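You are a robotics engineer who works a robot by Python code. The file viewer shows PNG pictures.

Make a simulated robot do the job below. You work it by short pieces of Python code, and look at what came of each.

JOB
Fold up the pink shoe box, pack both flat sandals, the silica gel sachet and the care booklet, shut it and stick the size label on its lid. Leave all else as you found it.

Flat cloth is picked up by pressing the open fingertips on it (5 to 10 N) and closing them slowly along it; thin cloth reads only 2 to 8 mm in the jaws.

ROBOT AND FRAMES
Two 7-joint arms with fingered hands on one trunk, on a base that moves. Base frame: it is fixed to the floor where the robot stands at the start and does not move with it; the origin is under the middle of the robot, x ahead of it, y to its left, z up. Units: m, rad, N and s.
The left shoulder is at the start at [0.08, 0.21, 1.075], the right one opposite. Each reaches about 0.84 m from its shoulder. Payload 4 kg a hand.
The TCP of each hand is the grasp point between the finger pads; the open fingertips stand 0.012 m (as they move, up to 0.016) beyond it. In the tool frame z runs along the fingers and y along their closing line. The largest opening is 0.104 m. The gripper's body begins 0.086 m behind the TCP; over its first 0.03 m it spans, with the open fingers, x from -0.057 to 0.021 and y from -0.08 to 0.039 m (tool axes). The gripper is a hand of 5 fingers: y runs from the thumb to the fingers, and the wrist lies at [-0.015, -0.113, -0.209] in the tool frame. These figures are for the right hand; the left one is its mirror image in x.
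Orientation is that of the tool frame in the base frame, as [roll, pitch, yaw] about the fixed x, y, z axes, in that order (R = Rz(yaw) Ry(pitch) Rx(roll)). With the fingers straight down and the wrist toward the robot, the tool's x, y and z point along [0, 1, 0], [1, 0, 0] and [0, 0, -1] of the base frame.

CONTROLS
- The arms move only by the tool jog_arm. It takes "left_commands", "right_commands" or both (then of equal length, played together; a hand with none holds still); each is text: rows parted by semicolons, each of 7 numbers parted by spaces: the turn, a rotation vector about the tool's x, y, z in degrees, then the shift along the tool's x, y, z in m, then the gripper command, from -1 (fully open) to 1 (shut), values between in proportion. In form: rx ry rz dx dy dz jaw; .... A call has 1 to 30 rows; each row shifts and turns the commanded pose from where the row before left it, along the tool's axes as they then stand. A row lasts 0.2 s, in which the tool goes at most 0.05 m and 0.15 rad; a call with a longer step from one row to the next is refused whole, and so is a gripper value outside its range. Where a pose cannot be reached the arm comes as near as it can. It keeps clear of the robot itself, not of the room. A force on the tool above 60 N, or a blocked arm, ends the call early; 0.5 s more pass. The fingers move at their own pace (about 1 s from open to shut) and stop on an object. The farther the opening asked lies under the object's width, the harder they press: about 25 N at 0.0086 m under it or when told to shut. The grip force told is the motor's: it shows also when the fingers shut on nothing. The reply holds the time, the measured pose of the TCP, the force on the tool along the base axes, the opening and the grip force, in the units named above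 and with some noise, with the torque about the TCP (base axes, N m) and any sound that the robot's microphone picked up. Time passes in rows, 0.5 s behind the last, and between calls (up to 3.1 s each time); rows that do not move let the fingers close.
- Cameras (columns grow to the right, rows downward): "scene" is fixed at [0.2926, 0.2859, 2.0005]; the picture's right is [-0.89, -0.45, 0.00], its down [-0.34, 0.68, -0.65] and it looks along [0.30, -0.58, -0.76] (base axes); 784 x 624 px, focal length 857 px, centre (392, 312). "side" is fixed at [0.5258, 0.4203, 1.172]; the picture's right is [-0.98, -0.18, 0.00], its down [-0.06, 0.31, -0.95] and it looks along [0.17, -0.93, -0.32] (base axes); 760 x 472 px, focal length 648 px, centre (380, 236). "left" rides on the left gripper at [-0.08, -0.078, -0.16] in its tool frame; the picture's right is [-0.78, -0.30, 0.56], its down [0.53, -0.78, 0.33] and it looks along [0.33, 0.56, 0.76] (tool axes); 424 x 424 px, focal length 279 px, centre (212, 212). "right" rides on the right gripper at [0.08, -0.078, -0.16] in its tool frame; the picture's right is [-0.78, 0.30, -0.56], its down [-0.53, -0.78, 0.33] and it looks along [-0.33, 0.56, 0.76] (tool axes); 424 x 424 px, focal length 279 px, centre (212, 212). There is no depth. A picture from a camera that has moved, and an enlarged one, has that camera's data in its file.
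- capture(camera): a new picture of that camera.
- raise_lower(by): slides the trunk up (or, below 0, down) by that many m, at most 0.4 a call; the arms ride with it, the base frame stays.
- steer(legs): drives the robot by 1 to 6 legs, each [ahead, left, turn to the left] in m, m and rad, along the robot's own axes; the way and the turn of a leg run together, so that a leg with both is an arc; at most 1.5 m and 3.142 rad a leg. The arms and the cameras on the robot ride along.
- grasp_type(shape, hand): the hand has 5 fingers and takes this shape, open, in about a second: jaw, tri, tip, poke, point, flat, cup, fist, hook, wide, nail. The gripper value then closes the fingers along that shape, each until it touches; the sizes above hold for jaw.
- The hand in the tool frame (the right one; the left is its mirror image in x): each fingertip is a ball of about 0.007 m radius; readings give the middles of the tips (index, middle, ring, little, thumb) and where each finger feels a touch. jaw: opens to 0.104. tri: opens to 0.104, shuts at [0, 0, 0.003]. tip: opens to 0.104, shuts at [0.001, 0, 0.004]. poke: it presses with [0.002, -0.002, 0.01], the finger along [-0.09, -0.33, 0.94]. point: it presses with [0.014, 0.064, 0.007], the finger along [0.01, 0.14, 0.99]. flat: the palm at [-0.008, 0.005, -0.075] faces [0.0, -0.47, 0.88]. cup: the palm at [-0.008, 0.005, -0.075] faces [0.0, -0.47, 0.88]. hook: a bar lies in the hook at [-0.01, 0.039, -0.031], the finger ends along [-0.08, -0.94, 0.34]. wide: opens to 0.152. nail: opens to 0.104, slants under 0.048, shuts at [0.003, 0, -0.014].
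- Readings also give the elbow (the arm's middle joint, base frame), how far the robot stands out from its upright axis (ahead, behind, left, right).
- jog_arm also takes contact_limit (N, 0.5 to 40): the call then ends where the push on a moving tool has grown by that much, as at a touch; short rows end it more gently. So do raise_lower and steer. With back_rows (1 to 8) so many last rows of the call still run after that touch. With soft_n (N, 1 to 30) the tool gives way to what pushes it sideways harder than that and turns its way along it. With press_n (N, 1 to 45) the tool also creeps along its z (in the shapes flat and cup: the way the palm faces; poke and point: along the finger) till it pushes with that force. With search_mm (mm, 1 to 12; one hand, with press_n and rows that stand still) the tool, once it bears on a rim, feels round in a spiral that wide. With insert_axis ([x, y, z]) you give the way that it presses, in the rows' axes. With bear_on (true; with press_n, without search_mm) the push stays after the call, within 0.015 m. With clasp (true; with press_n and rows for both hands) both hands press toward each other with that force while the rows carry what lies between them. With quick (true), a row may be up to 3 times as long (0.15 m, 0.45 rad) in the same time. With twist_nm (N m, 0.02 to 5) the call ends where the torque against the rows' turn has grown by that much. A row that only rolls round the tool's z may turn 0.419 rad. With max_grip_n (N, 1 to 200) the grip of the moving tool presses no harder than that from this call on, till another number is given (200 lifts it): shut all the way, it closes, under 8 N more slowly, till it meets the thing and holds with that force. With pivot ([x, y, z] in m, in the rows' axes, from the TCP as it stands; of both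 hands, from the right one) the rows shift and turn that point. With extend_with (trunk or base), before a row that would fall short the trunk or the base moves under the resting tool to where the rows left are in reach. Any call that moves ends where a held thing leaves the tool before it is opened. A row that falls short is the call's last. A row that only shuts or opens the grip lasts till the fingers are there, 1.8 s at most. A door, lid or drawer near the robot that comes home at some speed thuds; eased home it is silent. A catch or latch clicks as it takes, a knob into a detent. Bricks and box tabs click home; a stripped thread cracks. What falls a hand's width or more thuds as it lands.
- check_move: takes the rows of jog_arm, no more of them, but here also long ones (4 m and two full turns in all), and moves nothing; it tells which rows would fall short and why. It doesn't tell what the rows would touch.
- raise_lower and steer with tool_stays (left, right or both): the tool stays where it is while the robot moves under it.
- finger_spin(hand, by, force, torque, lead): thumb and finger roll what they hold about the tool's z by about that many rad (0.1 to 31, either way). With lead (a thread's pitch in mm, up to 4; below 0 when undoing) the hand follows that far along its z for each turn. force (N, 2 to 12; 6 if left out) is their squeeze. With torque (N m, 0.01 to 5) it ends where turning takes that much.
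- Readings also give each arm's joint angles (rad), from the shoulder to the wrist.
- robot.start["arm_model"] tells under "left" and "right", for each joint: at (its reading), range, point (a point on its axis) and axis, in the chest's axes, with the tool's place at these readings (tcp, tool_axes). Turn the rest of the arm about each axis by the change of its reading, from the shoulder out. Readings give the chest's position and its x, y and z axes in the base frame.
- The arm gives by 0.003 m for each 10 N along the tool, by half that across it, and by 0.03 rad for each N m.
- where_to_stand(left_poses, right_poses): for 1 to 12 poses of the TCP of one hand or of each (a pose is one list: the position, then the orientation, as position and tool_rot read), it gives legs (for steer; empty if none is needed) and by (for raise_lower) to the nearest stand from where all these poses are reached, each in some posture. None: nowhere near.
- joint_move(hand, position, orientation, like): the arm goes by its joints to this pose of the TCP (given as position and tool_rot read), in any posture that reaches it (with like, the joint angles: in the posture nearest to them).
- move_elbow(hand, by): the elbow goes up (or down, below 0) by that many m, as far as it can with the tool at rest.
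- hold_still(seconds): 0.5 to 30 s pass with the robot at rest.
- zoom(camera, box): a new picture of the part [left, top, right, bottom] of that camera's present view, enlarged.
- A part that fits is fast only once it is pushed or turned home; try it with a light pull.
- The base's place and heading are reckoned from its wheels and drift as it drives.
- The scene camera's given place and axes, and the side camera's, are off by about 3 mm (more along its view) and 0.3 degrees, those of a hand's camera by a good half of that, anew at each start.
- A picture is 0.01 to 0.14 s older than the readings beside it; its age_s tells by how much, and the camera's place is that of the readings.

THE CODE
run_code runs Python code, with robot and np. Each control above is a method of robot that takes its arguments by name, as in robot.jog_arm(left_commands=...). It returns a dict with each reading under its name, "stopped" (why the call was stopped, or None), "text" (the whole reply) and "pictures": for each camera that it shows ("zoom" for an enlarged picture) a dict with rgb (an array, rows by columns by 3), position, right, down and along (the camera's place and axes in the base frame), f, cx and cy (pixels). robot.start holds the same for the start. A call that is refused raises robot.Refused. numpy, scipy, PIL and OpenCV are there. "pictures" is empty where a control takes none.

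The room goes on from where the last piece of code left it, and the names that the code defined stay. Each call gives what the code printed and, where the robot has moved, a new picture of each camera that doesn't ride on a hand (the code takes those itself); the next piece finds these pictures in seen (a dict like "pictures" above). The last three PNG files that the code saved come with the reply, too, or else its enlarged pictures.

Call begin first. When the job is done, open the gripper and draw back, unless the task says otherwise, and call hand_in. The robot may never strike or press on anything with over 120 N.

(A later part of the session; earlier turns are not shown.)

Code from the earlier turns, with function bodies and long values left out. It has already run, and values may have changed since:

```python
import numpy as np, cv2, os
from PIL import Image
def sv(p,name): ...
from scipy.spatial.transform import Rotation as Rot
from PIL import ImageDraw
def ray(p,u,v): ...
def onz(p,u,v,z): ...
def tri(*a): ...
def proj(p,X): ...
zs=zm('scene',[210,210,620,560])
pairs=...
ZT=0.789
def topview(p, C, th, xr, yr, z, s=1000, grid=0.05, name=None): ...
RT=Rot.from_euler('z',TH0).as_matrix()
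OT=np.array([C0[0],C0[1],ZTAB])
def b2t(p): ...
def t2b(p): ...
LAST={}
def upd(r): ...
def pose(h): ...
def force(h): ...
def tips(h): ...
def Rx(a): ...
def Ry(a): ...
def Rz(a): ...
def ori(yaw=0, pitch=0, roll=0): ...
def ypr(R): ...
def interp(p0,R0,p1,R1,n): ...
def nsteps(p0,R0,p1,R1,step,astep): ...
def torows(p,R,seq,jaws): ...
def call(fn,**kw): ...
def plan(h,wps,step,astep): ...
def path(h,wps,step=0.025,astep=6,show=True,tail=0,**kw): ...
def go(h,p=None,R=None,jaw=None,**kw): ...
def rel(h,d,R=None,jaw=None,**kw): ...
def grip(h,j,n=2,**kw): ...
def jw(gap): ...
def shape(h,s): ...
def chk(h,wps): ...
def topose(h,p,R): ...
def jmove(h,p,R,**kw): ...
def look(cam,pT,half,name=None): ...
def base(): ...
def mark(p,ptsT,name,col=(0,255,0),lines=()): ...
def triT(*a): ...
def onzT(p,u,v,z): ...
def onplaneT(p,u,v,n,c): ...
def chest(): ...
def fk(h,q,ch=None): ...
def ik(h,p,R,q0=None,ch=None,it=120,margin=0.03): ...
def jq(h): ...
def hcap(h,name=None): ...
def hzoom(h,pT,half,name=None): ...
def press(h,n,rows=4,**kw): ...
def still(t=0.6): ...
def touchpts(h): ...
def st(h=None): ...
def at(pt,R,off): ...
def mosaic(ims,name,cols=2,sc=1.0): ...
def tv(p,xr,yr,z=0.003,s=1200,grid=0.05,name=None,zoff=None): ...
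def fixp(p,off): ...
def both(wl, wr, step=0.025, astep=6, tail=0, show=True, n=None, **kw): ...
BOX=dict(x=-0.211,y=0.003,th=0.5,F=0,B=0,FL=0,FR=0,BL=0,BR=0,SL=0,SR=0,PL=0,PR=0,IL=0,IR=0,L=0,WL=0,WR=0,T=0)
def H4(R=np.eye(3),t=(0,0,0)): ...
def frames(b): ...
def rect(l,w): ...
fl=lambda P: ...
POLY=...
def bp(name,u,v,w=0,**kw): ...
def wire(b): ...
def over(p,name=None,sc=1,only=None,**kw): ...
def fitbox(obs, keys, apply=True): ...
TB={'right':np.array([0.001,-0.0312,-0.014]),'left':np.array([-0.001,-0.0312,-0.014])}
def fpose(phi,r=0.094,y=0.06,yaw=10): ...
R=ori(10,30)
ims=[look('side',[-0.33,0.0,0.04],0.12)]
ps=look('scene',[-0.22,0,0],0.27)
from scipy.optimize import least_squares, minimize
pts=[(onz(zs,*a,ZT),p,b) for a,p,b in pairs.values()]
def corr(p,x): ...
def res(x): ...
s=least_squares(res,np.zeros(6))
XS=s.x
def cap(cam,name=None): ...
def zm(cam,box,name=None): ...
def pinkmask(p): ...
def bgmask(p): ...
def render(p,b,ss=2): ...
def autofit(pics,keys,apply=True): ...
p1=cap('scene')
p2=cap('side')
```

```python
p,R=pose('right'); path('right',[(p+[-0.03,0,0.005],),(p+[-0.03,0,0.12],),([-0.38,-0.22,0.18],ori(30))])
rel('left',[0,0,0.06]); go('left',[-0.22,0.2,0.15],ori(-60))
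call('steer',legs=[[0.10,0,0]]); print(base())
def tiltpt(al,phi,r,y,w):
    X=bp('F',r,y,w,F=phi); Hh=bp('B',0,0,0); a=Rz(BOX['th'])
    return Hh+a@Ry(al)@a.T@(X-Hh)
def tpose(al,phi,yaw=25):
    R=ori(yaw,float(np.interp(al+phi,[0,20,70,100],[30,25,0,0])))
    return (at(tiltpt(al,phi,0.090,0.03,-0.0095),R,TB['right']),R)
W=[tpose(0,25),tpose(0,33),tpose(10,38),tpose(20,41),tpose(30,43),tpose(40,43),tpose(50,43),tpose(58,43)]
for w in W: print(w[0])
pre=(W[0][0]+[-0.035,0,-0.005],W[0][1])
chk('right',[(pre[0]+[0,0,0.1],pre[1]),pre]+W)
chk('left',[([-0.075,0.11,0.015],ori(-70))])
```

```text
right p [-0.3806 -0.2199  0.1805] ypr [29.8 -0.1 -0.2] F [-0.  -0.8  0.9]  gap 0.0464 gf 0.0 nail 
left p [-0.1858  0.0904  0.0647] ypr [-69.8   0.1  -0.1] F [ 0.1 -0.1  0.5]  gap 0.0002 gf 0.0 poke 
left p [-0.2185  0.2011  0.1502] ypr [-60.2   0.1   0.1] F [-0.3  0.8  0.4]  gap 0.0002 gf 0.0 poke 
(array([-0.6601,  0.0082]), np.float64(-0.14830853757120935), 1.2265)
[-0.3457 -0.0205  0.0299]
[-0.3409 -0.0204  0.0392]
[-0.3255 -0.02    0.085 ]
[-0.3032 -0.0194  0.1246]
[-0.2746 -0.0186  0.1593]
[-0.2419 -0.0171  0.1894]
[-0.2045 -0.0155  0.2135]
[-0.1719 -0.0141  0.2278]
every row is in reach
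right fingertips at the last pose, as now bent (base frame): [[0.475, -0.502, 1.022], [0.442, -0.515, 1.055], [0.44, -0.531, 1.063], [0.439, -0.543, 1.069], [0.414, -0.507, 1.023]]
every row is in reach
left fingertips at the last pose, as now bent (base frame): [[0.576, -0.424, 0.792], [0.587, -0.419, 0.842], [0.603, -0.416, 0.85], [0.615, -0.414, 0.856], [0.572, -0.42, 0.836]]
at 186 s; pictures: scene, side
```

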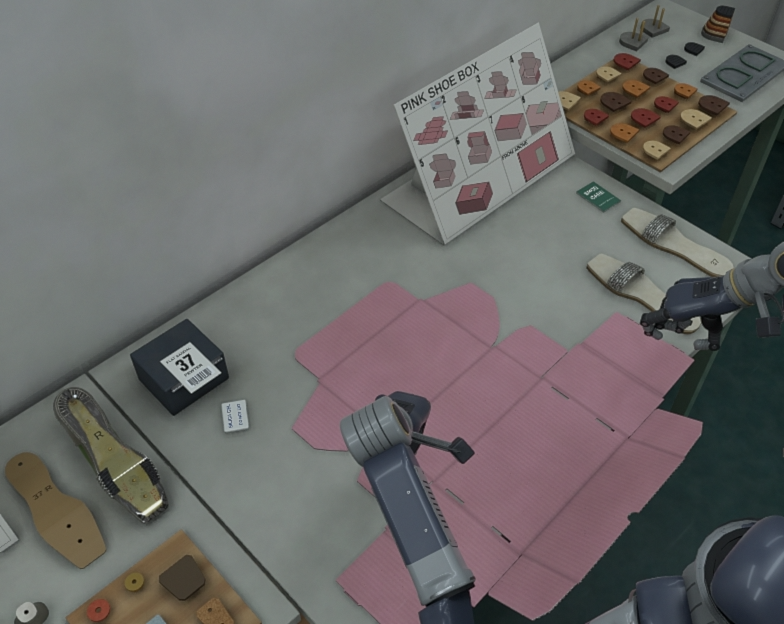

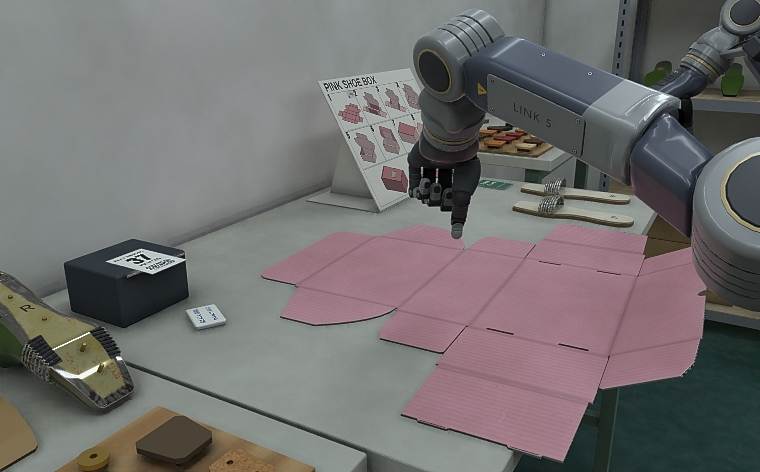

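```python
lib4=r'''
_frames0=frames
def frames(b):
    f=_frames0(b); al=b.get('al',0)
    if al:
        Hh=f['B'][:3,3];a=Rz(b['th']);Rr=a@Ry(al)@a.T;M=H4(Rr,Hh-Rr@Hh); f={k:M@v for k,v in f.items()}
    return f
MCP=np.array([[0.008,0.022,-0.076],[-0.010,0.022,-0.078],[-0.027,0.021,-0.077],[-0.043,0.016,-0.076]])
def chain(a,b,r,name,n=4): return [(np.array(a)+(np.array(b)-np.array(a))*k/n,r,name) for k in range(n+1)]
def finger(m,t,L=(0.044,0.026,0.018)):
    d=t-m; D=np.hypot(d[1],d[2]); lo,hi=0,2.0
    for _ in range(20):
        q=(lo+hi)/2; e=L[0]+L[1]*np.exp(1j*q)+L[2]*np.exp(1j*1.7*q)
        lo,hi=(q,hi) if abs(e)>D else (lo,q)
    u=complex(d[1],d[2])/e
    P1=u*L[0];P2=u*(L[0]+L[1]*np.exp(1j*q))
    return m+[d[0]*0.5,P1.real,P1.imag],m+[d[0]*0.8,P2.real,P2.imag]
TIPS={'point':[[0.0135,0.064,-0.001],[-0.0103,-0.0086,-0.0522],[-0.0245,-0.0106,-0.059],[-0.038,-0.0115,-0.0605],[0.02,0.034,-0.028]],
 'poke':[[0.002,0.001,0.003],[-0.009,-0.004,-0.047],[-0.025,-0.007,-0.055],[-0.037,-0.008,-0.061],[0.006,-0.003,-0.041]],
 'nail':[[0.001,0.03,-0.0134],[-0.009,-0.0045,-0.047],[-0.025,-0.007,-0.055],[-0.036,-0.0085,-0.062],[0.001,-0.031,-0.014]],
 'flat':[[0.0123,0.0926,-0.021],[-0.011,0.1017,-0.015],[-0.0325,0.0917,-0.0185],[-0.0558,0.065,-0.027],[0.042,0.0556,-0.047]],
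 'hook':[[0.0085,0.0333,-0.0163],[-0.01,0.039,-0.009],[-0.03,0.035,-0.0135],[-0.048,0.026,-0.028],[0.0476,0.05,-0.042]]}
def jawtips(g):
    a=np.array([[0.006,0.059,0.003],[-0.011,0.059,0.004],[-0.028,0.06,0],[-0.043,0.057,-0.019],[0,-0.06,0.002]]);b=np.array([[0.006,0.007,0.004],[-0.011,0.007,0.004],[-0.027,0.008,0],[-0.042,0.01,-0.012],[0,-0.008,0.003]])
    return b+(a-b)*g/0.104
def tiptips(g): return np.array([[0.001,g/2+0.007,0.004]]+TIPS['poke'][1:4]+[[0,-g/2-0.008,0.003]])
def spheres(h,T=None):
    sg=np.array([1,1,1.]) if h=='right' else np.array([-1,1,1.])
    T=np.array(LAST[h+'_fingertips'])*sg if T is None else np.array(TIPS[T] if isinstance(T,str) else T)
    S=chain([-0.035,-0.015,-0.10],[0.003,-0.015,-0.10],0.018,'palm',3)+chain([-0.032,-0.045,-0.12],[0,-0.045,-0.12],0.023,'palm',2)+chain(MCP[0],MCP[3],0.012,'knuck')
    S+=[(np.array([-0.015,-0.072,-0.15]),0.037,'ring'),(np.array([-0.015,-0.113,-0.209]),0.052,'wrist'),(np.array([0.085,-0.085,-0.17]),0.025,'cam'),(np.array([0.045,-0.08,-0.16]),0.01,'cam')]
    for i,n in enumerate('IMRL'):
        a,b=finger(MCP[i],T[i],(0.044,0.026,0.018) if i<3 else (0.036,0.022,0.016)); S+=chain(MCP[i],a,0.009,n+'1')+chain(a,b,0.008,n+'2',2)+chain(b,T[i],0.007,n+'3',2)
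    c=np.array([0.003,-0.044,-0.09]); t=T[4]; d=t-c; D=np.linalg.norm(d); bulge=np.sqrt(max(0,0.096**2-D**2))/2
    o=np.cross([1,0,0],d/D); mid=c+d*0.5+o*bulge*0.9; ip=c+d*0.8+o*bulge*0.75
    S+=[(c,0.018,'T0')]+chain(c,mid,0.012,'T1',3)+chain(mid,ip,0.009,'T2',3)+chain(ip,t,0.008,'T3',2)
    return [(p*sg,r,n) for p,r,n in S]
def pdist(P,poly):
    poly=np.array(poly);A=poly;B=np.roll(poly,-1,0);q=P[:,None,:2]-A[None];e=B-A
    t=np.clip((q*e).sum(-1)/(e*e).sum(-1),0,1);d=np.linalg.norm(q-t[...,None]*e,axis=-1).min(1)
    cr=e[None,:,0]*q[...,1]-e[None,:,1]*q[...,0];ins=(cr>=0).all(1)|(cr<=0).all(1)
    return np.hypot(np.where(ins,0,d),P[:,2])
def world(h,p,R,T=None,arm=True,q0=None):
    S=[(np.array(p)+R@c,r,n) for c,r,n in spheres(h,T)]; e=0
    if arm:
        q,e=ik(h,p,R,q0); pts=fk(h,q)[2]; S+=chain(pts[4],pts[5],0.042,'fore',6)+[(pts[3],0.062,'elbow')]
    return S,e
def clr(h,p,R,T=None,thr=0.008,arm=True,other=None,pr=True,**kw):
    S,e=world(h,p,R,T,arm); P=np.array([s[0] for s in S]);r=np.array([s[1] for s in S]);out={}
    for k,M in frames({**BOX,**kw}).items():
        d=pdist((P-M[:3,3])@M[:3,:3],POLY[k])-r-0.0015
        for i in np.where(d<thr)[0]: out[(S[i][2],k)]=min(out.get((S[i][2],k),9),d[i])
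    d=np.hypot(np.maximum(P[:,2],0),np.maximum(-0.26-P[:,0],0))-r
    for i in np.where(d<thr)[0]: out[(S[i][2],'table')]=min(out.get((S[i][2],'table'),9),d[i])
    if other is not None:
        Q=np.array([s[0] for s in other]);rq=np.array([s[1] for s in other]);D=np.linalg.norm(P[:,None]-Q[None],axis=-1)-r[:,None]-rq[None]
        i,j=np.unravel_index(D.argmin(),D.shape)
        if D[i,j]<0.03: out[(S[i][2],'other '+other[j][2])]=D[i,j]
    s=' '.join('%s/%s:%.0f'%(a,b,v*1000) for (a,b),v in sorted(out.items(),key=lambda x:x[1])[:10])+(' IK!%.3f'%e if e>0.002 else '')
    if pr: print(h[0],np.round(p,3),ypr(R),s)
    return out
def now(h): return world(h,*pose(h))[0]
def drawS(p,S,name=None,im=None):
    im=im or Image.fromarray(np.asarray(p['rgb']).astype(np.uint8));d=ImageDraw.Draw(im,'RGBA')
    for c,r,n in S:
        X=t2b(c);z=(X-p['position'])@p['along'];u,v=proj(p,X);q=r*p['f']/z
        if z>0.03: d.ellipse([u-q,v-q,u+q,v+q],outline=(255,255,0,110))
    if name: im.save(name)
    return im
'''
open('lib4.py','w').write(lib4); exec(lib4)
go('left',[-0.078,0.11,0.04],ori(-70)); go('left',[-0.078,0.11,0.017],step=0.006,show=False); press('left',15,8,bear_on=True)
print(jq('left'),b2t(LAST['left_elbow']))
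for al in (30,45,58): clr('left',*pose('left'),thr=0.02,al=al,B=al,F=43)
o=now('left')
for w,al in zip(W,[0,0,10,20,30,40,50,58]): clr('right',*w,other=o,al=al,B=al,F=43 if al>10 else 33)
drawS(look('side',[-0.12,0.15,0.13],0.17),now('left'),'a.png')
```

```text
left p [-0.0781  0.1091  0.0393] ypr [-70.1  -0.1   0.1] F [ 0.9 -0.1 -0.3]  gap 0.0002 gf 0.0 poke 
left p [-0.0768  0.1104  0.0126] ypr [-70.2   0.6  -0.1] F [-1.1 -2.7 12. ] m gap 0.0002 gf 0.1 poke {'I': array([-0.0804,  0.1063,  0.0024])}
[ 0.375  0.897 -1.044  0.808  1.337 -1.066 -1.108] [-0.3764  0.3141  0.2478]
l [-0.077  0.11   0.013] [-70.2   0.6  -0.1] I3/B:-1 I3/table:2 I2/B:11 I2/table:14
l [-0.077  0.11   0.013] [-70.2   0.6  -0.1] I3/B:-1 I3/table:2 fore/FL:10 I2/B:11 I2/table:14
l [-0.077  0.11   0.013] [-70.2   0.6  -0.1] fore/FL:-16 cam/FL:-2 I3/B:-1 I3/table:2 cam/F:4 I2/B:11 I2/table:14 cam/SL:17 cam/base:19
r [-0.346 -0.021  0.03 ] [25.  22.5 -0. ] 
r [-0.341 -0.02   0.039] [25.  18.5  0. ] T3/F:-1
r [-0.326 -0.02   0.085] [25. 11. -0.] T3/F:-9 T2/F:3
r [-0.303 -0.019  0.125] [25.   4.5  0. ] T3/F:2
r [-0.275 -0.019  0.159] [25. -0.  0.] T3/F:-1
r [-0.242 -0.017  0.189] [25. -0.  0.] T3/F:-1
r [-0.205 -0.016  0.213] [25. -0.  0.] T3/F:-1
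r [-0.172 -0.014  0.228] [25. -0.  0.] T3/F:-1
at 191 s; pictures: scene, side, a.png
```

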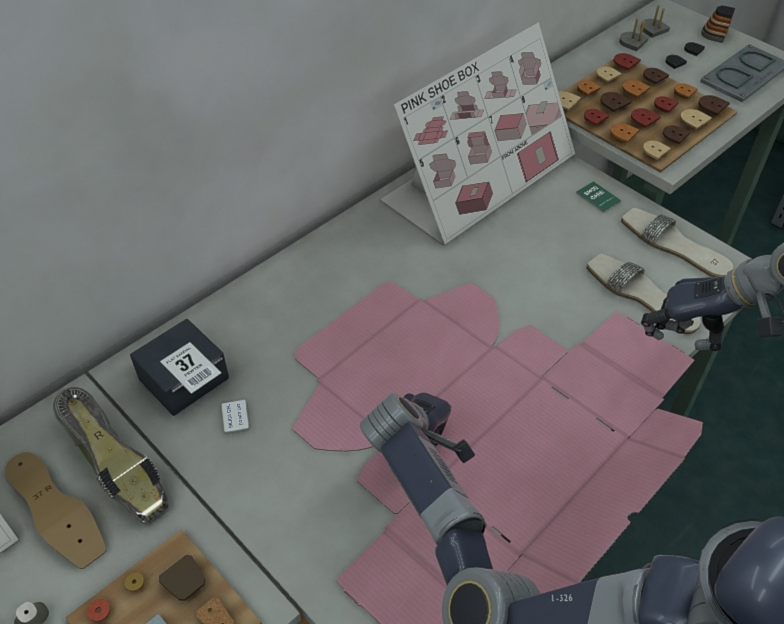

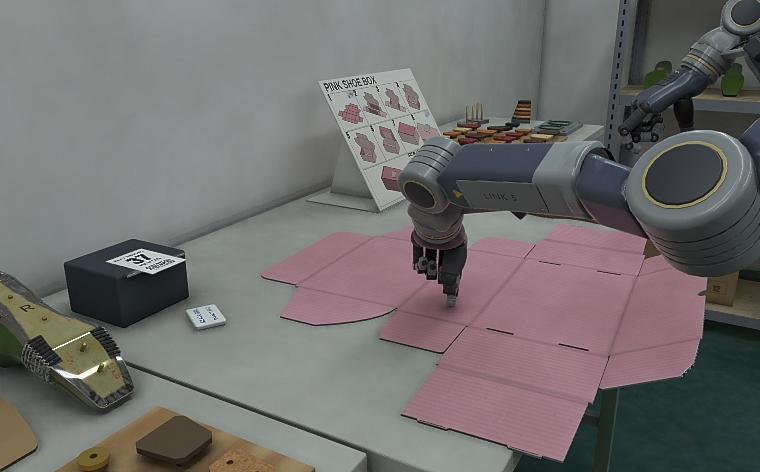

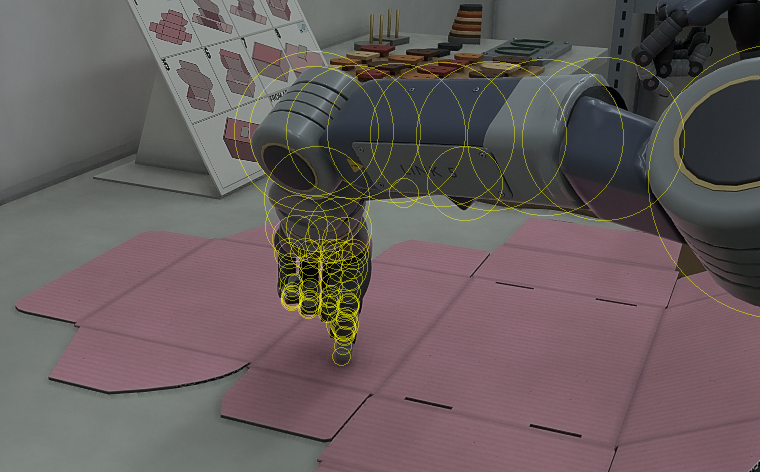

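```python
PT={'left':np.array([-0.0135,0.064,-0.001]),'right':np.array([0.0135,0.064,-0.001])}
for yaw,pit in ((-80,0),(-90,5),(-80,10)):
    R=ori(yaw,pit); p=at([-0.082,0.12,0.01],R,PT['left'])
    clr('left',p,R,'point',thr=0.02,al=58,B=58,F=43)
rel('left',[0,0,0.04]); shape('left','point')
R=ori(-82,3); w=[(at([-0.082,0.12,0.04],R,PT['left']),R)]; path('left',w)
go('left',at([-0.082,0.12,0.013],R,PT['left']),step=0.006,show=False); press('left',16,10,bear_on=True); print(LAST['left_fingertips'],jq('left'))
clr('left',*pose('left'),thr=0.02,al=58,B=58,F=43)
path('right',[(pre[0]+[0,0,0.1],pre[1]),pre]); path('right',[W[0]],step=0.006)
hcap('right','a.png')
```

```text
l [-0.08   0.185  0.009] [-80.  -0.   0.] I3/B:0 I3/table:3 I2/B:17 cam/FL:18 I2/table:20
l [-0.069  0.184  0.003] [-90.   5.   0.] I3/B:0 I3/table:3 I2/B:16 I2/table:19
l [-0.08   0.184 -0.002] [-80.  10.   0.] I3/B:-0 I3/table:3 cam/IL:6 cam/PL:11 cam/SL:15 I2/B:16 I2/table:19
left p [-0.0776  0.1153  0.046 ] ypr [-70.   -0.2   0.1] F [-0.5 -0.1 -0.5]  gap 0.0002 gf 0.1 poke 
left p [-0.0774  0.1841  0.0345] ypr [-81.9   3.3  -0.1] F [ 0.4 -0.2 -1. ]  gap 0.0959 gf 0.1 point 
left p [-0.0751  0.1829  0.0009] ypr [-82.    5.1  -0.2] F [-0.6  4.  11.2] m gap 0.0001 gf 0.0 point {'I': array([-0.0801,  0.114 ,  0.0033])}
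[[-0.014, 0.0648, -0.0008], [0.01, -0.0076, -0.0588], [0.0253, -0.01, -0.0633], [0.0369, -0.0098, -0.067], [-0.018, 0.0304, -0.0269]] [ 0.382  0.97  -0.935  0.48   1.532 -1.265 -1.644]
l [-0.075  0.183  0.001] [-82.    5.1  -0.2] I3/B:-2 I3/table:1 I2/B:14 I2/table:17 T3/BL:19 T3/B:20
right p [-0.3799 -0.0206  0.0226] ypr [25.  22.6  0.1] F [ 0.7 -0.6  1. ]  gap 0.0464 gf 0.1 nail {'M': array([-0.3875, -0.0348,  0.0452])}
right p [-0.3454 -0.0206  0.0311] ypr [24.9 22.6  0.1] F [-1.3 -0.1  0.2]  gap 0.0464 gf 0.1 nail {'T': array([-0.3891, -0.0484,  0.0478])}
at 204 s; pictures: scene, side, a.png
```

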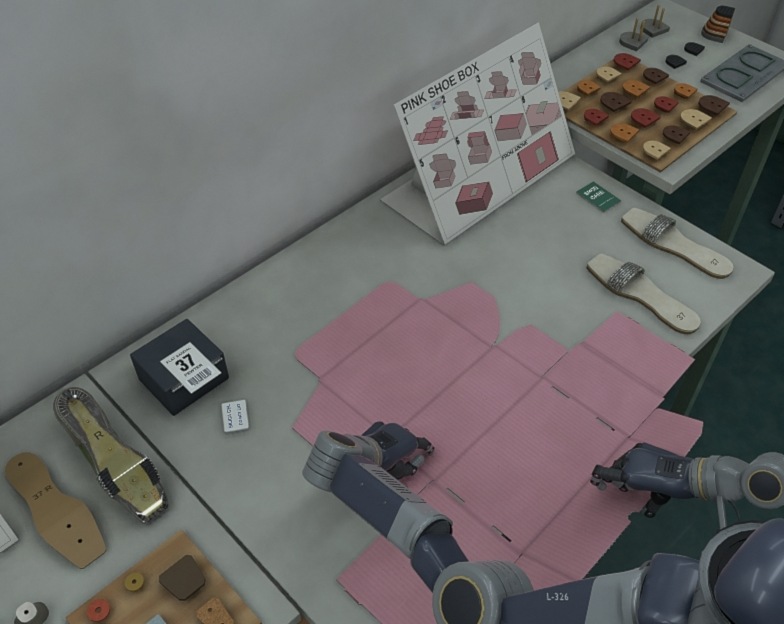

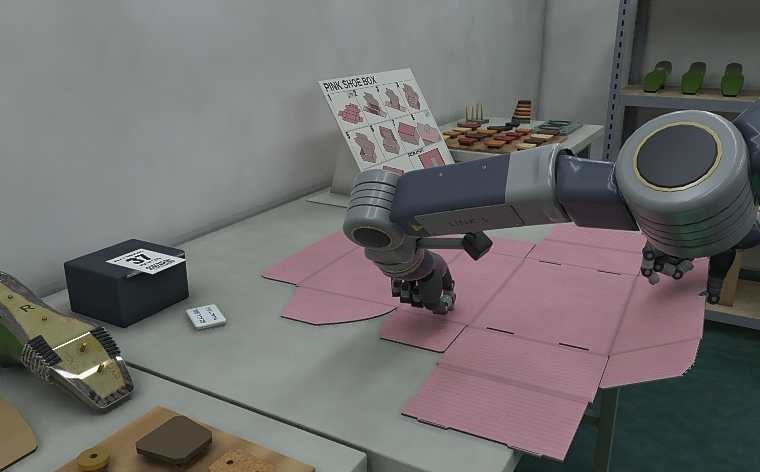

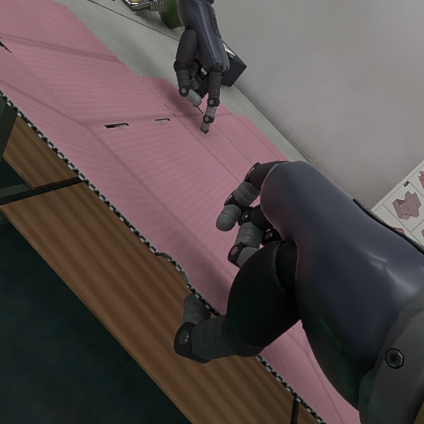

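```python
def tpose(al,phi,yaw=25):
    R=ori(yaw,float(np.interp(al+phi,[0,20,70,100],[30,25,0,0])))
    return (at(tiltpt(al,phi,0.093,0.03,-0.0095),R,TB['right']),R)
ims=[]
for w in ([(0,33),(5,36),(10,38)],[(20,41)],[(30,43)],[(40,43)]):
    path('right',[tpose(*a) for a in w],step=0.008,tail=4); st('left')
    ims.append(look('side',[-0.2,0.0,0.1],0.2))
mosaic(ims,'a.png',2,0.8)
```

```text
right p [-0.3277 -0.0183  0.0878] ypr [24.8 11.1  0. ] F [-0.4  0.1 -1. ] m gap 0.0461 gf 0.0 nail {'T': array([-0.3528, -0.0315,  0.1003])}
left p [-0.0751  0.1799  0.0022] ypr [-81.9   5.6  -0.3] F [-0.5  0.1 15.9] m gap 0.0 gf 0.1 point {'I': array([-0.0816,  0.1131,  0.0036])}
right p [-0.3038 -0.02    0.1262] ypr [25.3  4.3 -0.6] F [-1.5  0.6 -1. ] m gap 0.0462 gf 0.1 nail {'T': array([-0.3281, -0.0321,  0.1412])}
left p [-0.0758  0.1797  0.0028] ypr [-81.9   5.6  -0.3] F [-0.3  0.4 16. ] m gap 0.0 gf 0.1 point {'I': array([-0.0814,  0.1149,  0.0043])}
right p [-0.2777 -0.0185  0.1618] ypr [25.  -0.1  0.4] F [-1.2 -0.3 -1.2] m gap 0.0457 gf 0.1 nail {'T': array([-0.2987, -0.0307,  0.1781])}
left p [-0.0757  0.1797  0.0028] ypr [-81.9   5.6  -0.3] F [-0.5  0.6 16.6] m gap 0.0 gf 0.1 point {'I': array([-0.0815,  0.1137,  0.0036])}
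right p [-0.2406 -0.0175  0.1917] ypr [25.   0.1  0. ] F [-1.4  0.1 -0.9] m gap 0.0458 gf 0.0 nail {'T': array([-0.2619, -0.029 ,  0.2066])}
left p [-0.0756  0.1793  0.0025] ypr [-82.    5.6  -0.2] F [-0.5  0.5 16.3] m gap 0.0961 gf 0.1 point {'I': array([-0.0823,  0.1114,  0.0042])}
at 213 s; pictures: scene, side, a.png
```

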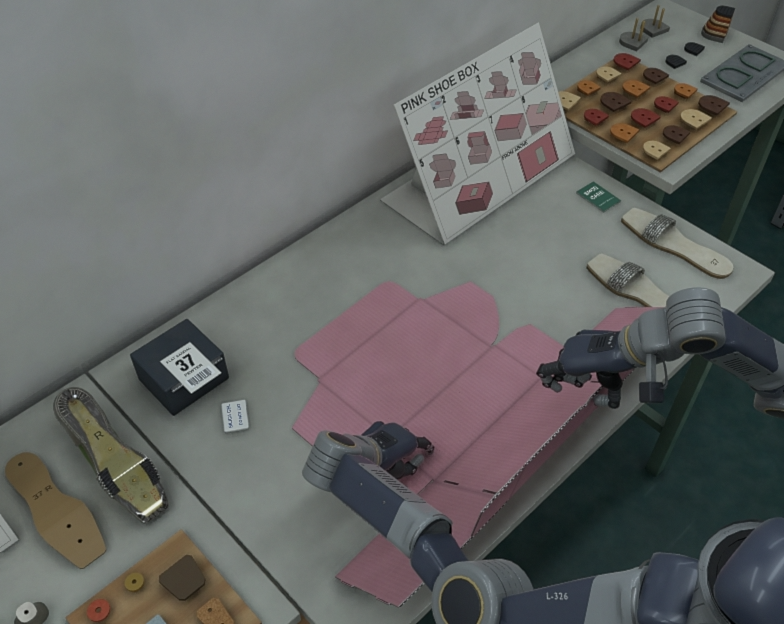

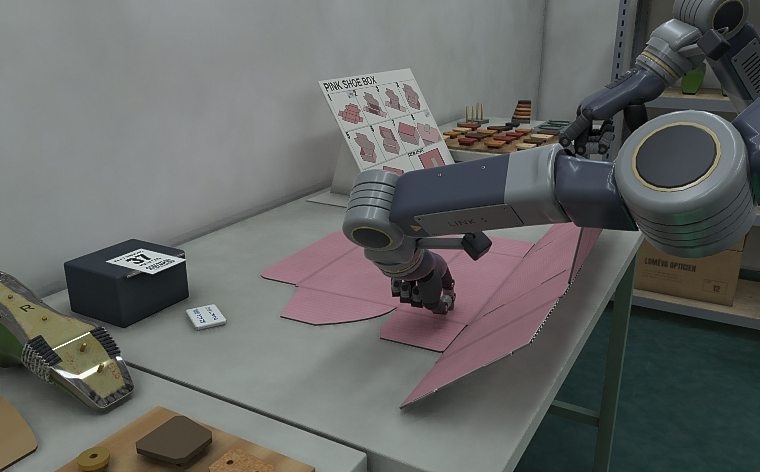

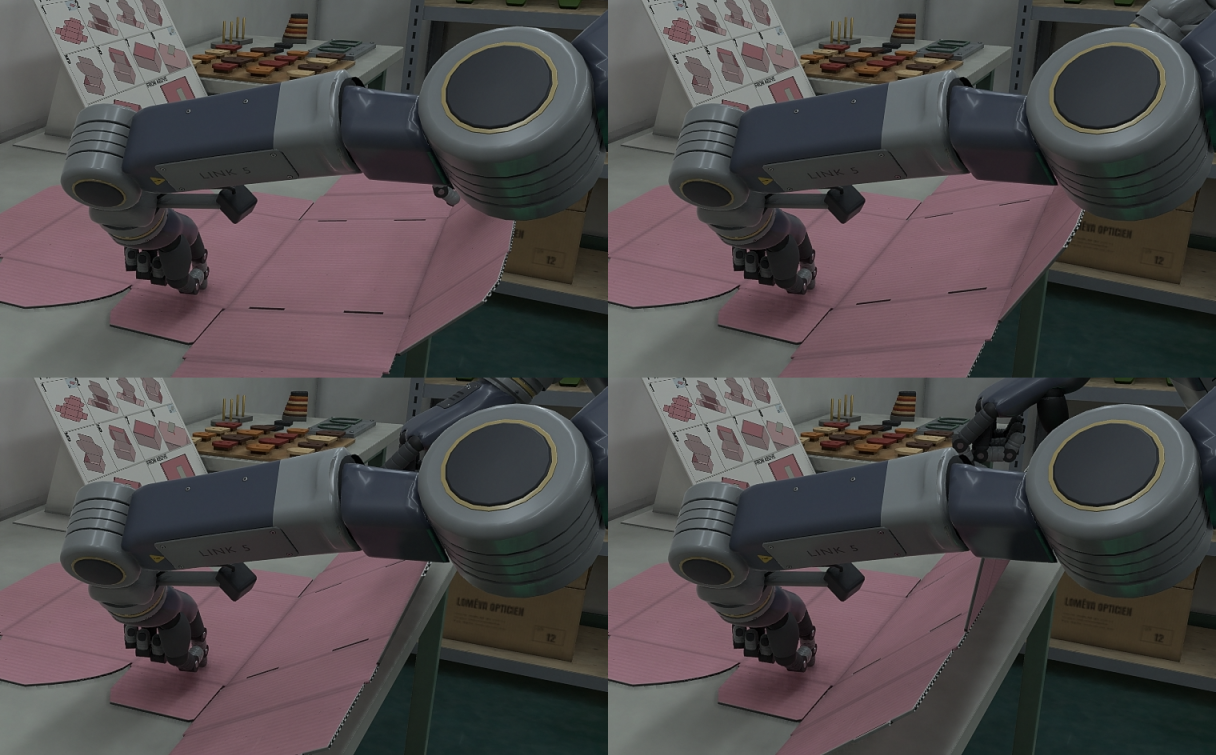

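```python
ims=[]
for w in ([(50,43)],[(57,43)],[(62,43)]):
    path('right',[tpose(*a) for a in w],step=0.008,tail=4); st('left')
    if np.linalg.norm(LAST['_last']['right_mean force'])>3.5: break
ims.append(look('side',[-0.2,0.0,0.1],0.2)); ims.append(cap('scene'))
path('right',[tpose(*a) for a in [(50,40),(40,35),(30,31),(22,30)]],step=0.01,tail=4)
ims.append(look('side',[-0.2,0.0,0.1],0.2))
mosaic(ims,'a.png',2,0.8)
```

```text
right p [-0.2054 -0.0142  0.2169] ypr [25.   0.1  0. ] F [-1.4 -0.3 -0.8] m gap 0.0461 gf 0.0 nail {'T': array([-0.226 , -0.0269,  0.2308])}
left p [-0.0758  0.1792  0.0023] ypr [-82.    5.6  -0.2] F [-0.4  0.6 16.8] m gap 0.0961 gf 0.1 point {'I': array([-0.0827,  0.1114,  0.0034])}
right p [-0.1759 -0.0151  0.2316] ypr [25. -0.  0.] F [-1.5  0.4  0.4] m gap 0.0458 gf 0.0 nail {'T': array([-0.1964, -0.0282,  0.2397])}
left p [-0.0756  0.1792  0.0024] ypr [-81.8   5.5  -0.3] F [ 0.2  0.1 16. ] m gap 0.0961 gf 0.0 point {'I': array([-0.082 ,  0.1115,  0.003 ])}
right p [-0.1541 -0.0136  0.2349] ypr [25. -0.  0.] F [-1.4 -0.8  0.6] m gap 0.0458 gf 0.0 nail {'T': array([-0.1754, -0.0265,  0.2404])}
left p [-0.0753  0.1791  0.0028] ypr [-81.7   5.6  -0.2] F [ 0.3 -0.2 15.9] m gap 0.0 gf 0.1 point {'I': array([-0.0819,  0.1131,  0.0046])}
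right p [-0.3125 -0.0191  0.1257] ypr [25.5  8.8  0.1] F [-0.1 -0.3 -0. ] m gap 0.045 gf 0.0 nail
at 224 s; pictures: scene, side, a.png
```

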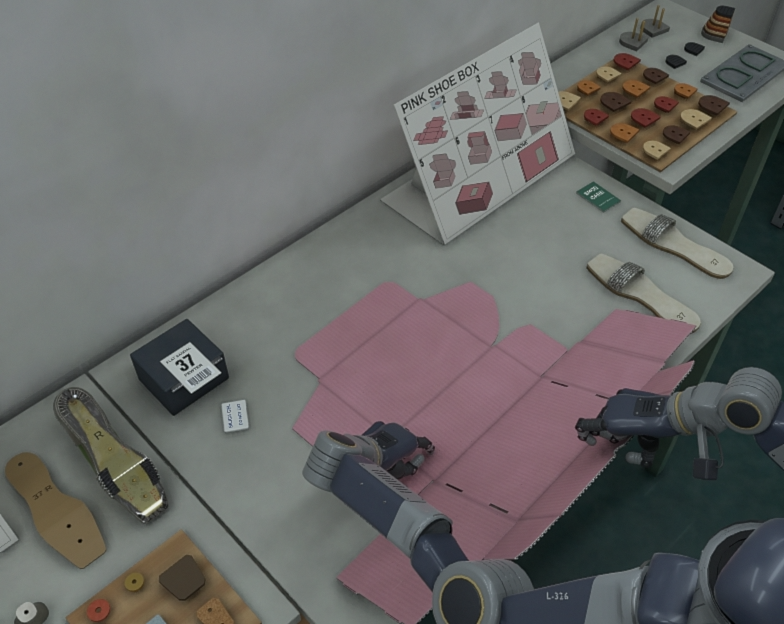

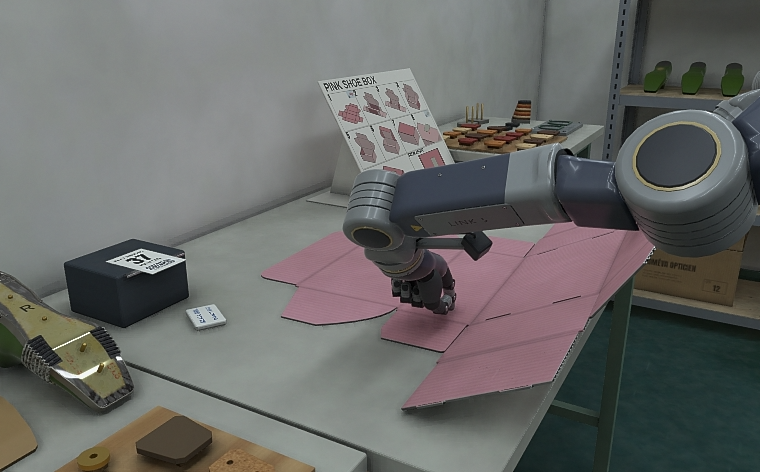

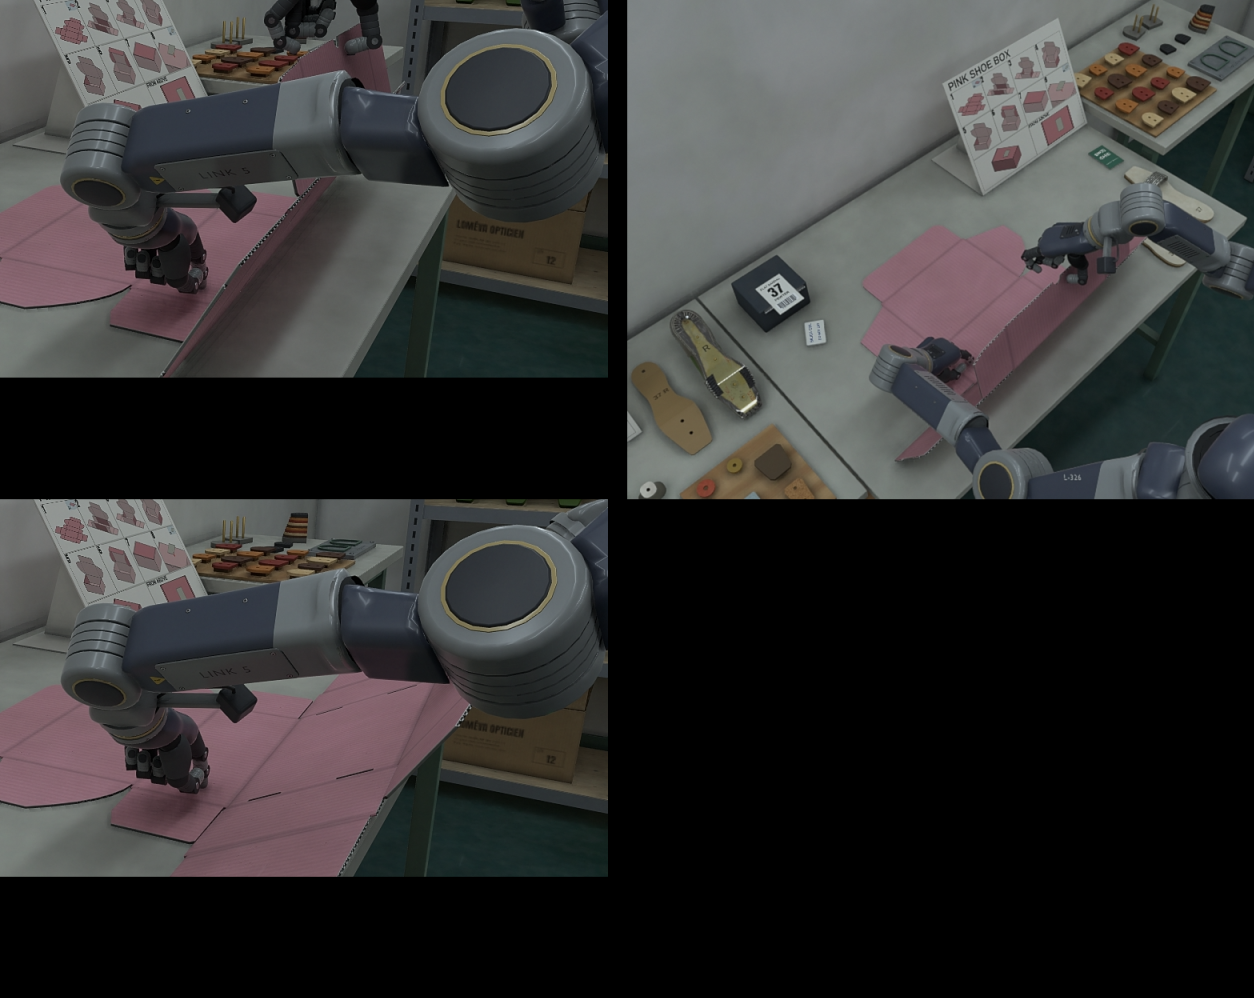

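```python
p,R=pose('right'); path('right',[(p+[-0.035,-0.015,0.012],),(p+[-0.035,-0.03,0.08],),([-0.34,-0.22,0.24],ori(40))],step=0.015)
rel('left',[0,0,0.04],step=0.004); rel('left',[-0.02,0.0,0.10],step=0.012)
go('left',[-0.25,0.25,0.25],ori(-40))
```

```text
>> right hand out of reach, approached as far as the arm can: row 9 (row 9: the arm would meet the robot's body; short by 0.014 m and 0.017 rad)
right p [-0.3464 -0.0505  0.2025] ypr [25.5  8.8  0.1] F [ 0.3 -0.1  0.4]  gap 0.045 gf 0.1 nail 
left p [-0.0775  0.1819  0.0316] ypr [-81.9   3.2  -0.2] F [-0.4  1.  -0.4]  gap 0.0 gf 0.0 point 
left p [-0.0956  0.1813  0.1309] ypr [-81.9   3.2  -0.2] F [-0.2 -0.6  0.4]  gap 0.0 gf 0.1 point 
left p [-0.2506  0.2504  0.2479] ypr [-40.2  -0.1  -0.1] F [-0.6 -0.1 -0.2]  gap 0.0 gf 0.2 point
at 234 s; pictures: scene, side
```

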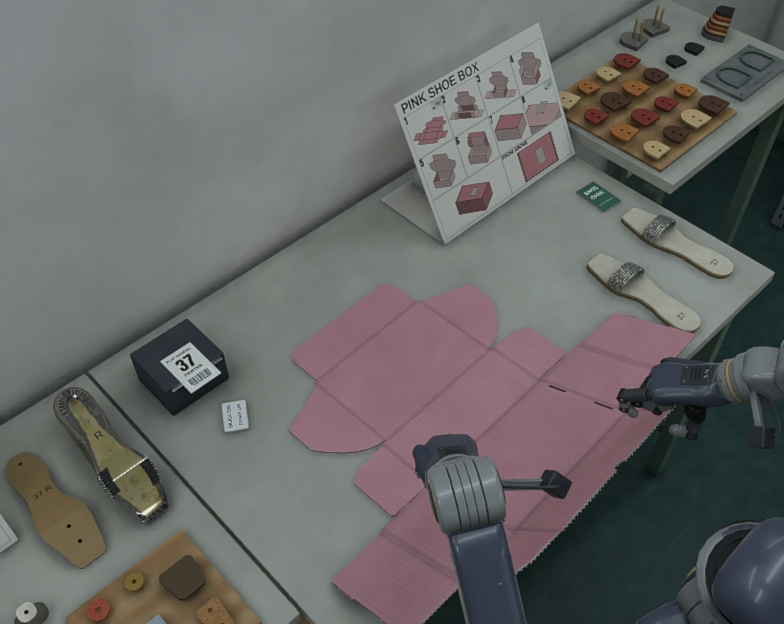

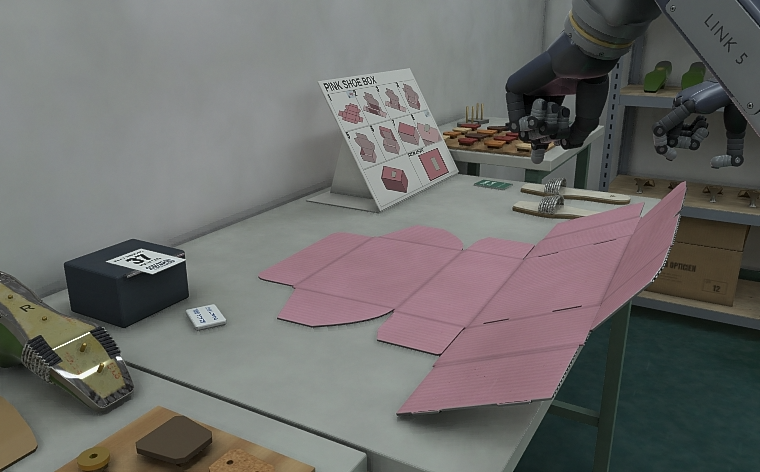

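```python
path('right',[([-0.31,-0.10,0.23],),([-0.25,-0.30,0.24],ori(50))])
BOX.update(al=25,B=25,F=30)
p1=cap('scene');p2=cap('side')
BOX['B']=25
autofit([p1,p2],['x','y','th','al','B','F'])
mosaic([over(p1),over(p2)],'a.png',2,0.9)
def hold_pose(al,pit,lift=0.0085):
    b0=dict(BOX,al=0); X=(frames(dict(BOX,al=al))['base']@np.array([0.0,-0.03,lift,1]))[:3]
    R=ori(-25,pit); return (at(X,R,PT['left']),R)
for al,pit,l in ((25,-18,0.06),(25,-18,0.0085),(15,-8,0.0085),(8,2,0.0085),(0,12,0.0085)):
    clr('left',*hold_pose(al,pit,l),'point',thr=0.015,al=al)
clr('left',*hold_pose(0,12),'point',thr=0.03,al=0,B=120,L=14)
```

```text
right p [-0.2511 -0.301   0.2403] ypr [49.7  0.1 -0.1] F [-0.3  0.2 -0.3]  gap 0.045 gf 0.1 nail 
{'x': -0.2055, 'y': 0.0107, 'th': 2.375, 'al': 24.5, 'B': 25.0, 'F': 26.75} 5480
l [-0.22   0.02   0.112] [-25. -18.   0.] 
l [-0.242  0.019  0.065] [-25. -18.   0.] I3/base:-0
l [-0.251  0.02   0.041] [-25.  -8.  -0.] I3/base:-0
l [-0.254  0.02   0.019] [-25.   2.  -0.] I3/base:-0
l [-0.255  0.019 -0.004] [-25.  12.  -0.] I3/base:0 I3/table:3
l [-0.255  0.019 -0.004] [-25.  12.  -0.] I3/base:0 I3/table:3 I2/base:16 I2/table:19 M2/base:19 T3/base:19 R1/base:20 M3/base:20 R2/base:21 M2/table:22
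at 238 s; pictures: scene, side, a.png
```

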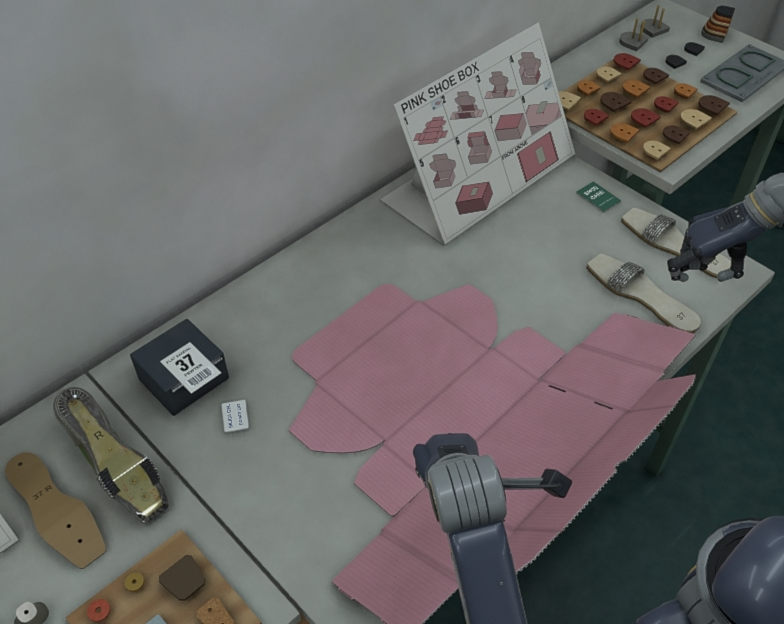

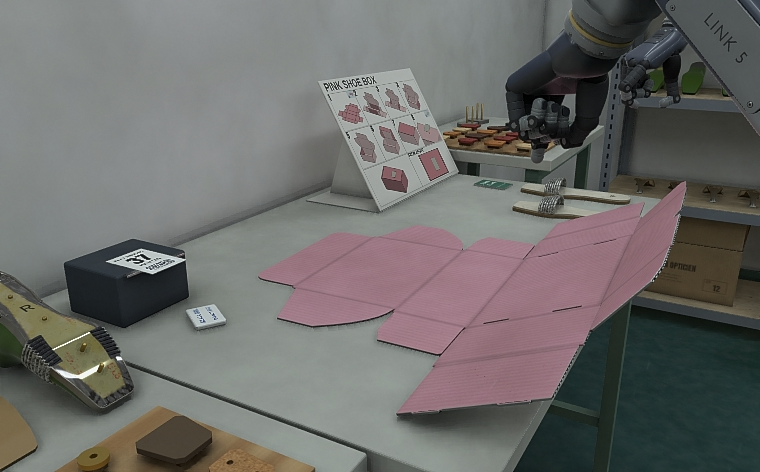

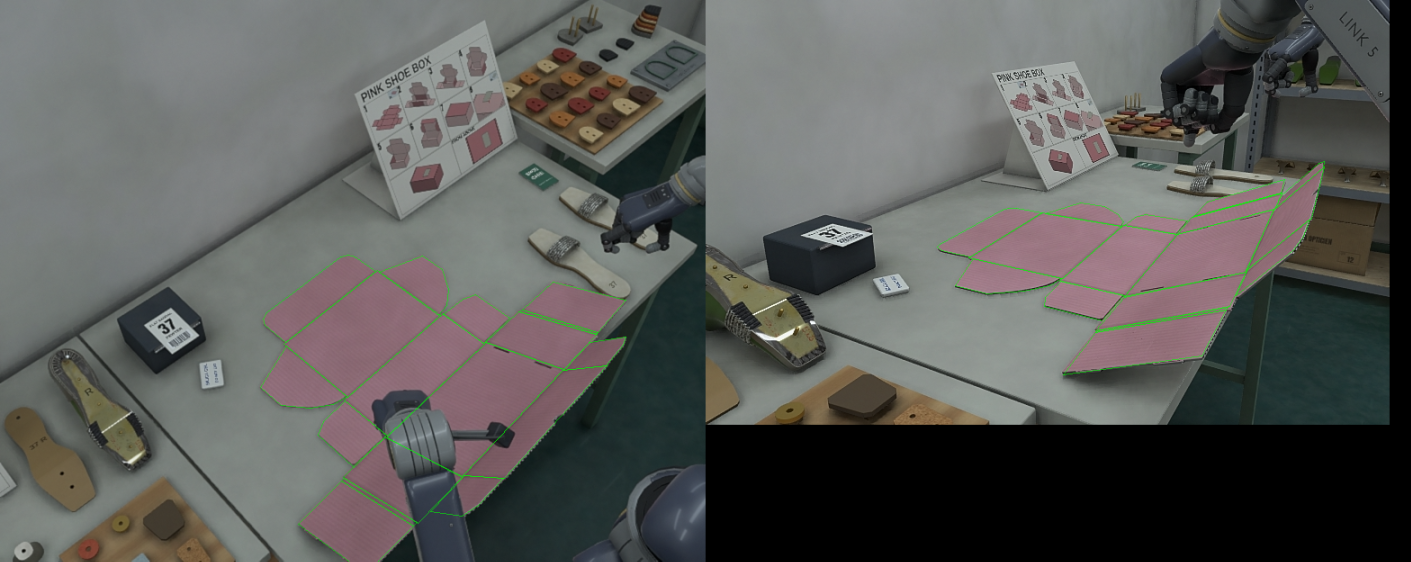

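```python
w=[hold_pose(25,-18,0.06),hold_pose(25,-18),hold_pose(15,-8),hold_pose(8,2),hold_pose(0,12,0.012)]
w0=(w[0][0]+[0,0,0.08],w[0][1])
chk('left',[w0]+w)
path('left',[w0,w[0]]); r=path('left',w[1:],step=0.006,astep=3); press('left',20,10,bear_on=True)
BOX.update(al=0,B=22,L=-3)
p1=cap('scene');p2=cap('side')
autofit([p1,p2],['x','y','th','B','L','F'])
mosaic([over(p1),over(p2)],'a.png',2,0.9)
```

```text
every row is in reach
left fingertips at the last pose, as now bent (base frame): [[0.412, -0.5, 0.794], [0.371, -0.426, 0.836], [0.379, -0.413, 0.84], [0.387, -0.403, 0.844], [0.383, -0.477, 0.814]]
left p [-0.221   0.0204  0.1134] ypr [-25.1 -17.9   0. ] F [ 0.5 -0.3  0.4]  gap 0.0 gf 0.1 point 
left p [-0.2548  0.0182  0.0006] ypr [-25.   12.1  -0.1] F [ 0.2 -0.7 -0.8]  gap 0.0 gf 0.1 point 
left p [-0.2461  0.0135 -0.0115] ypr [-25.   14.9  -0.8] F [-2.8  2.5 11.3] m gap 0.0 gf 0.1 point {'I': array([-0.1936, -0.0267,  0.0035])}
{'x': -0.2035, 'y': 0.0087, 'th': 2.625, 'B': 22.0, 'L': -2.75, 'F': 30.25} 5571
at 249 s; pictures: scene, side, a.png
```

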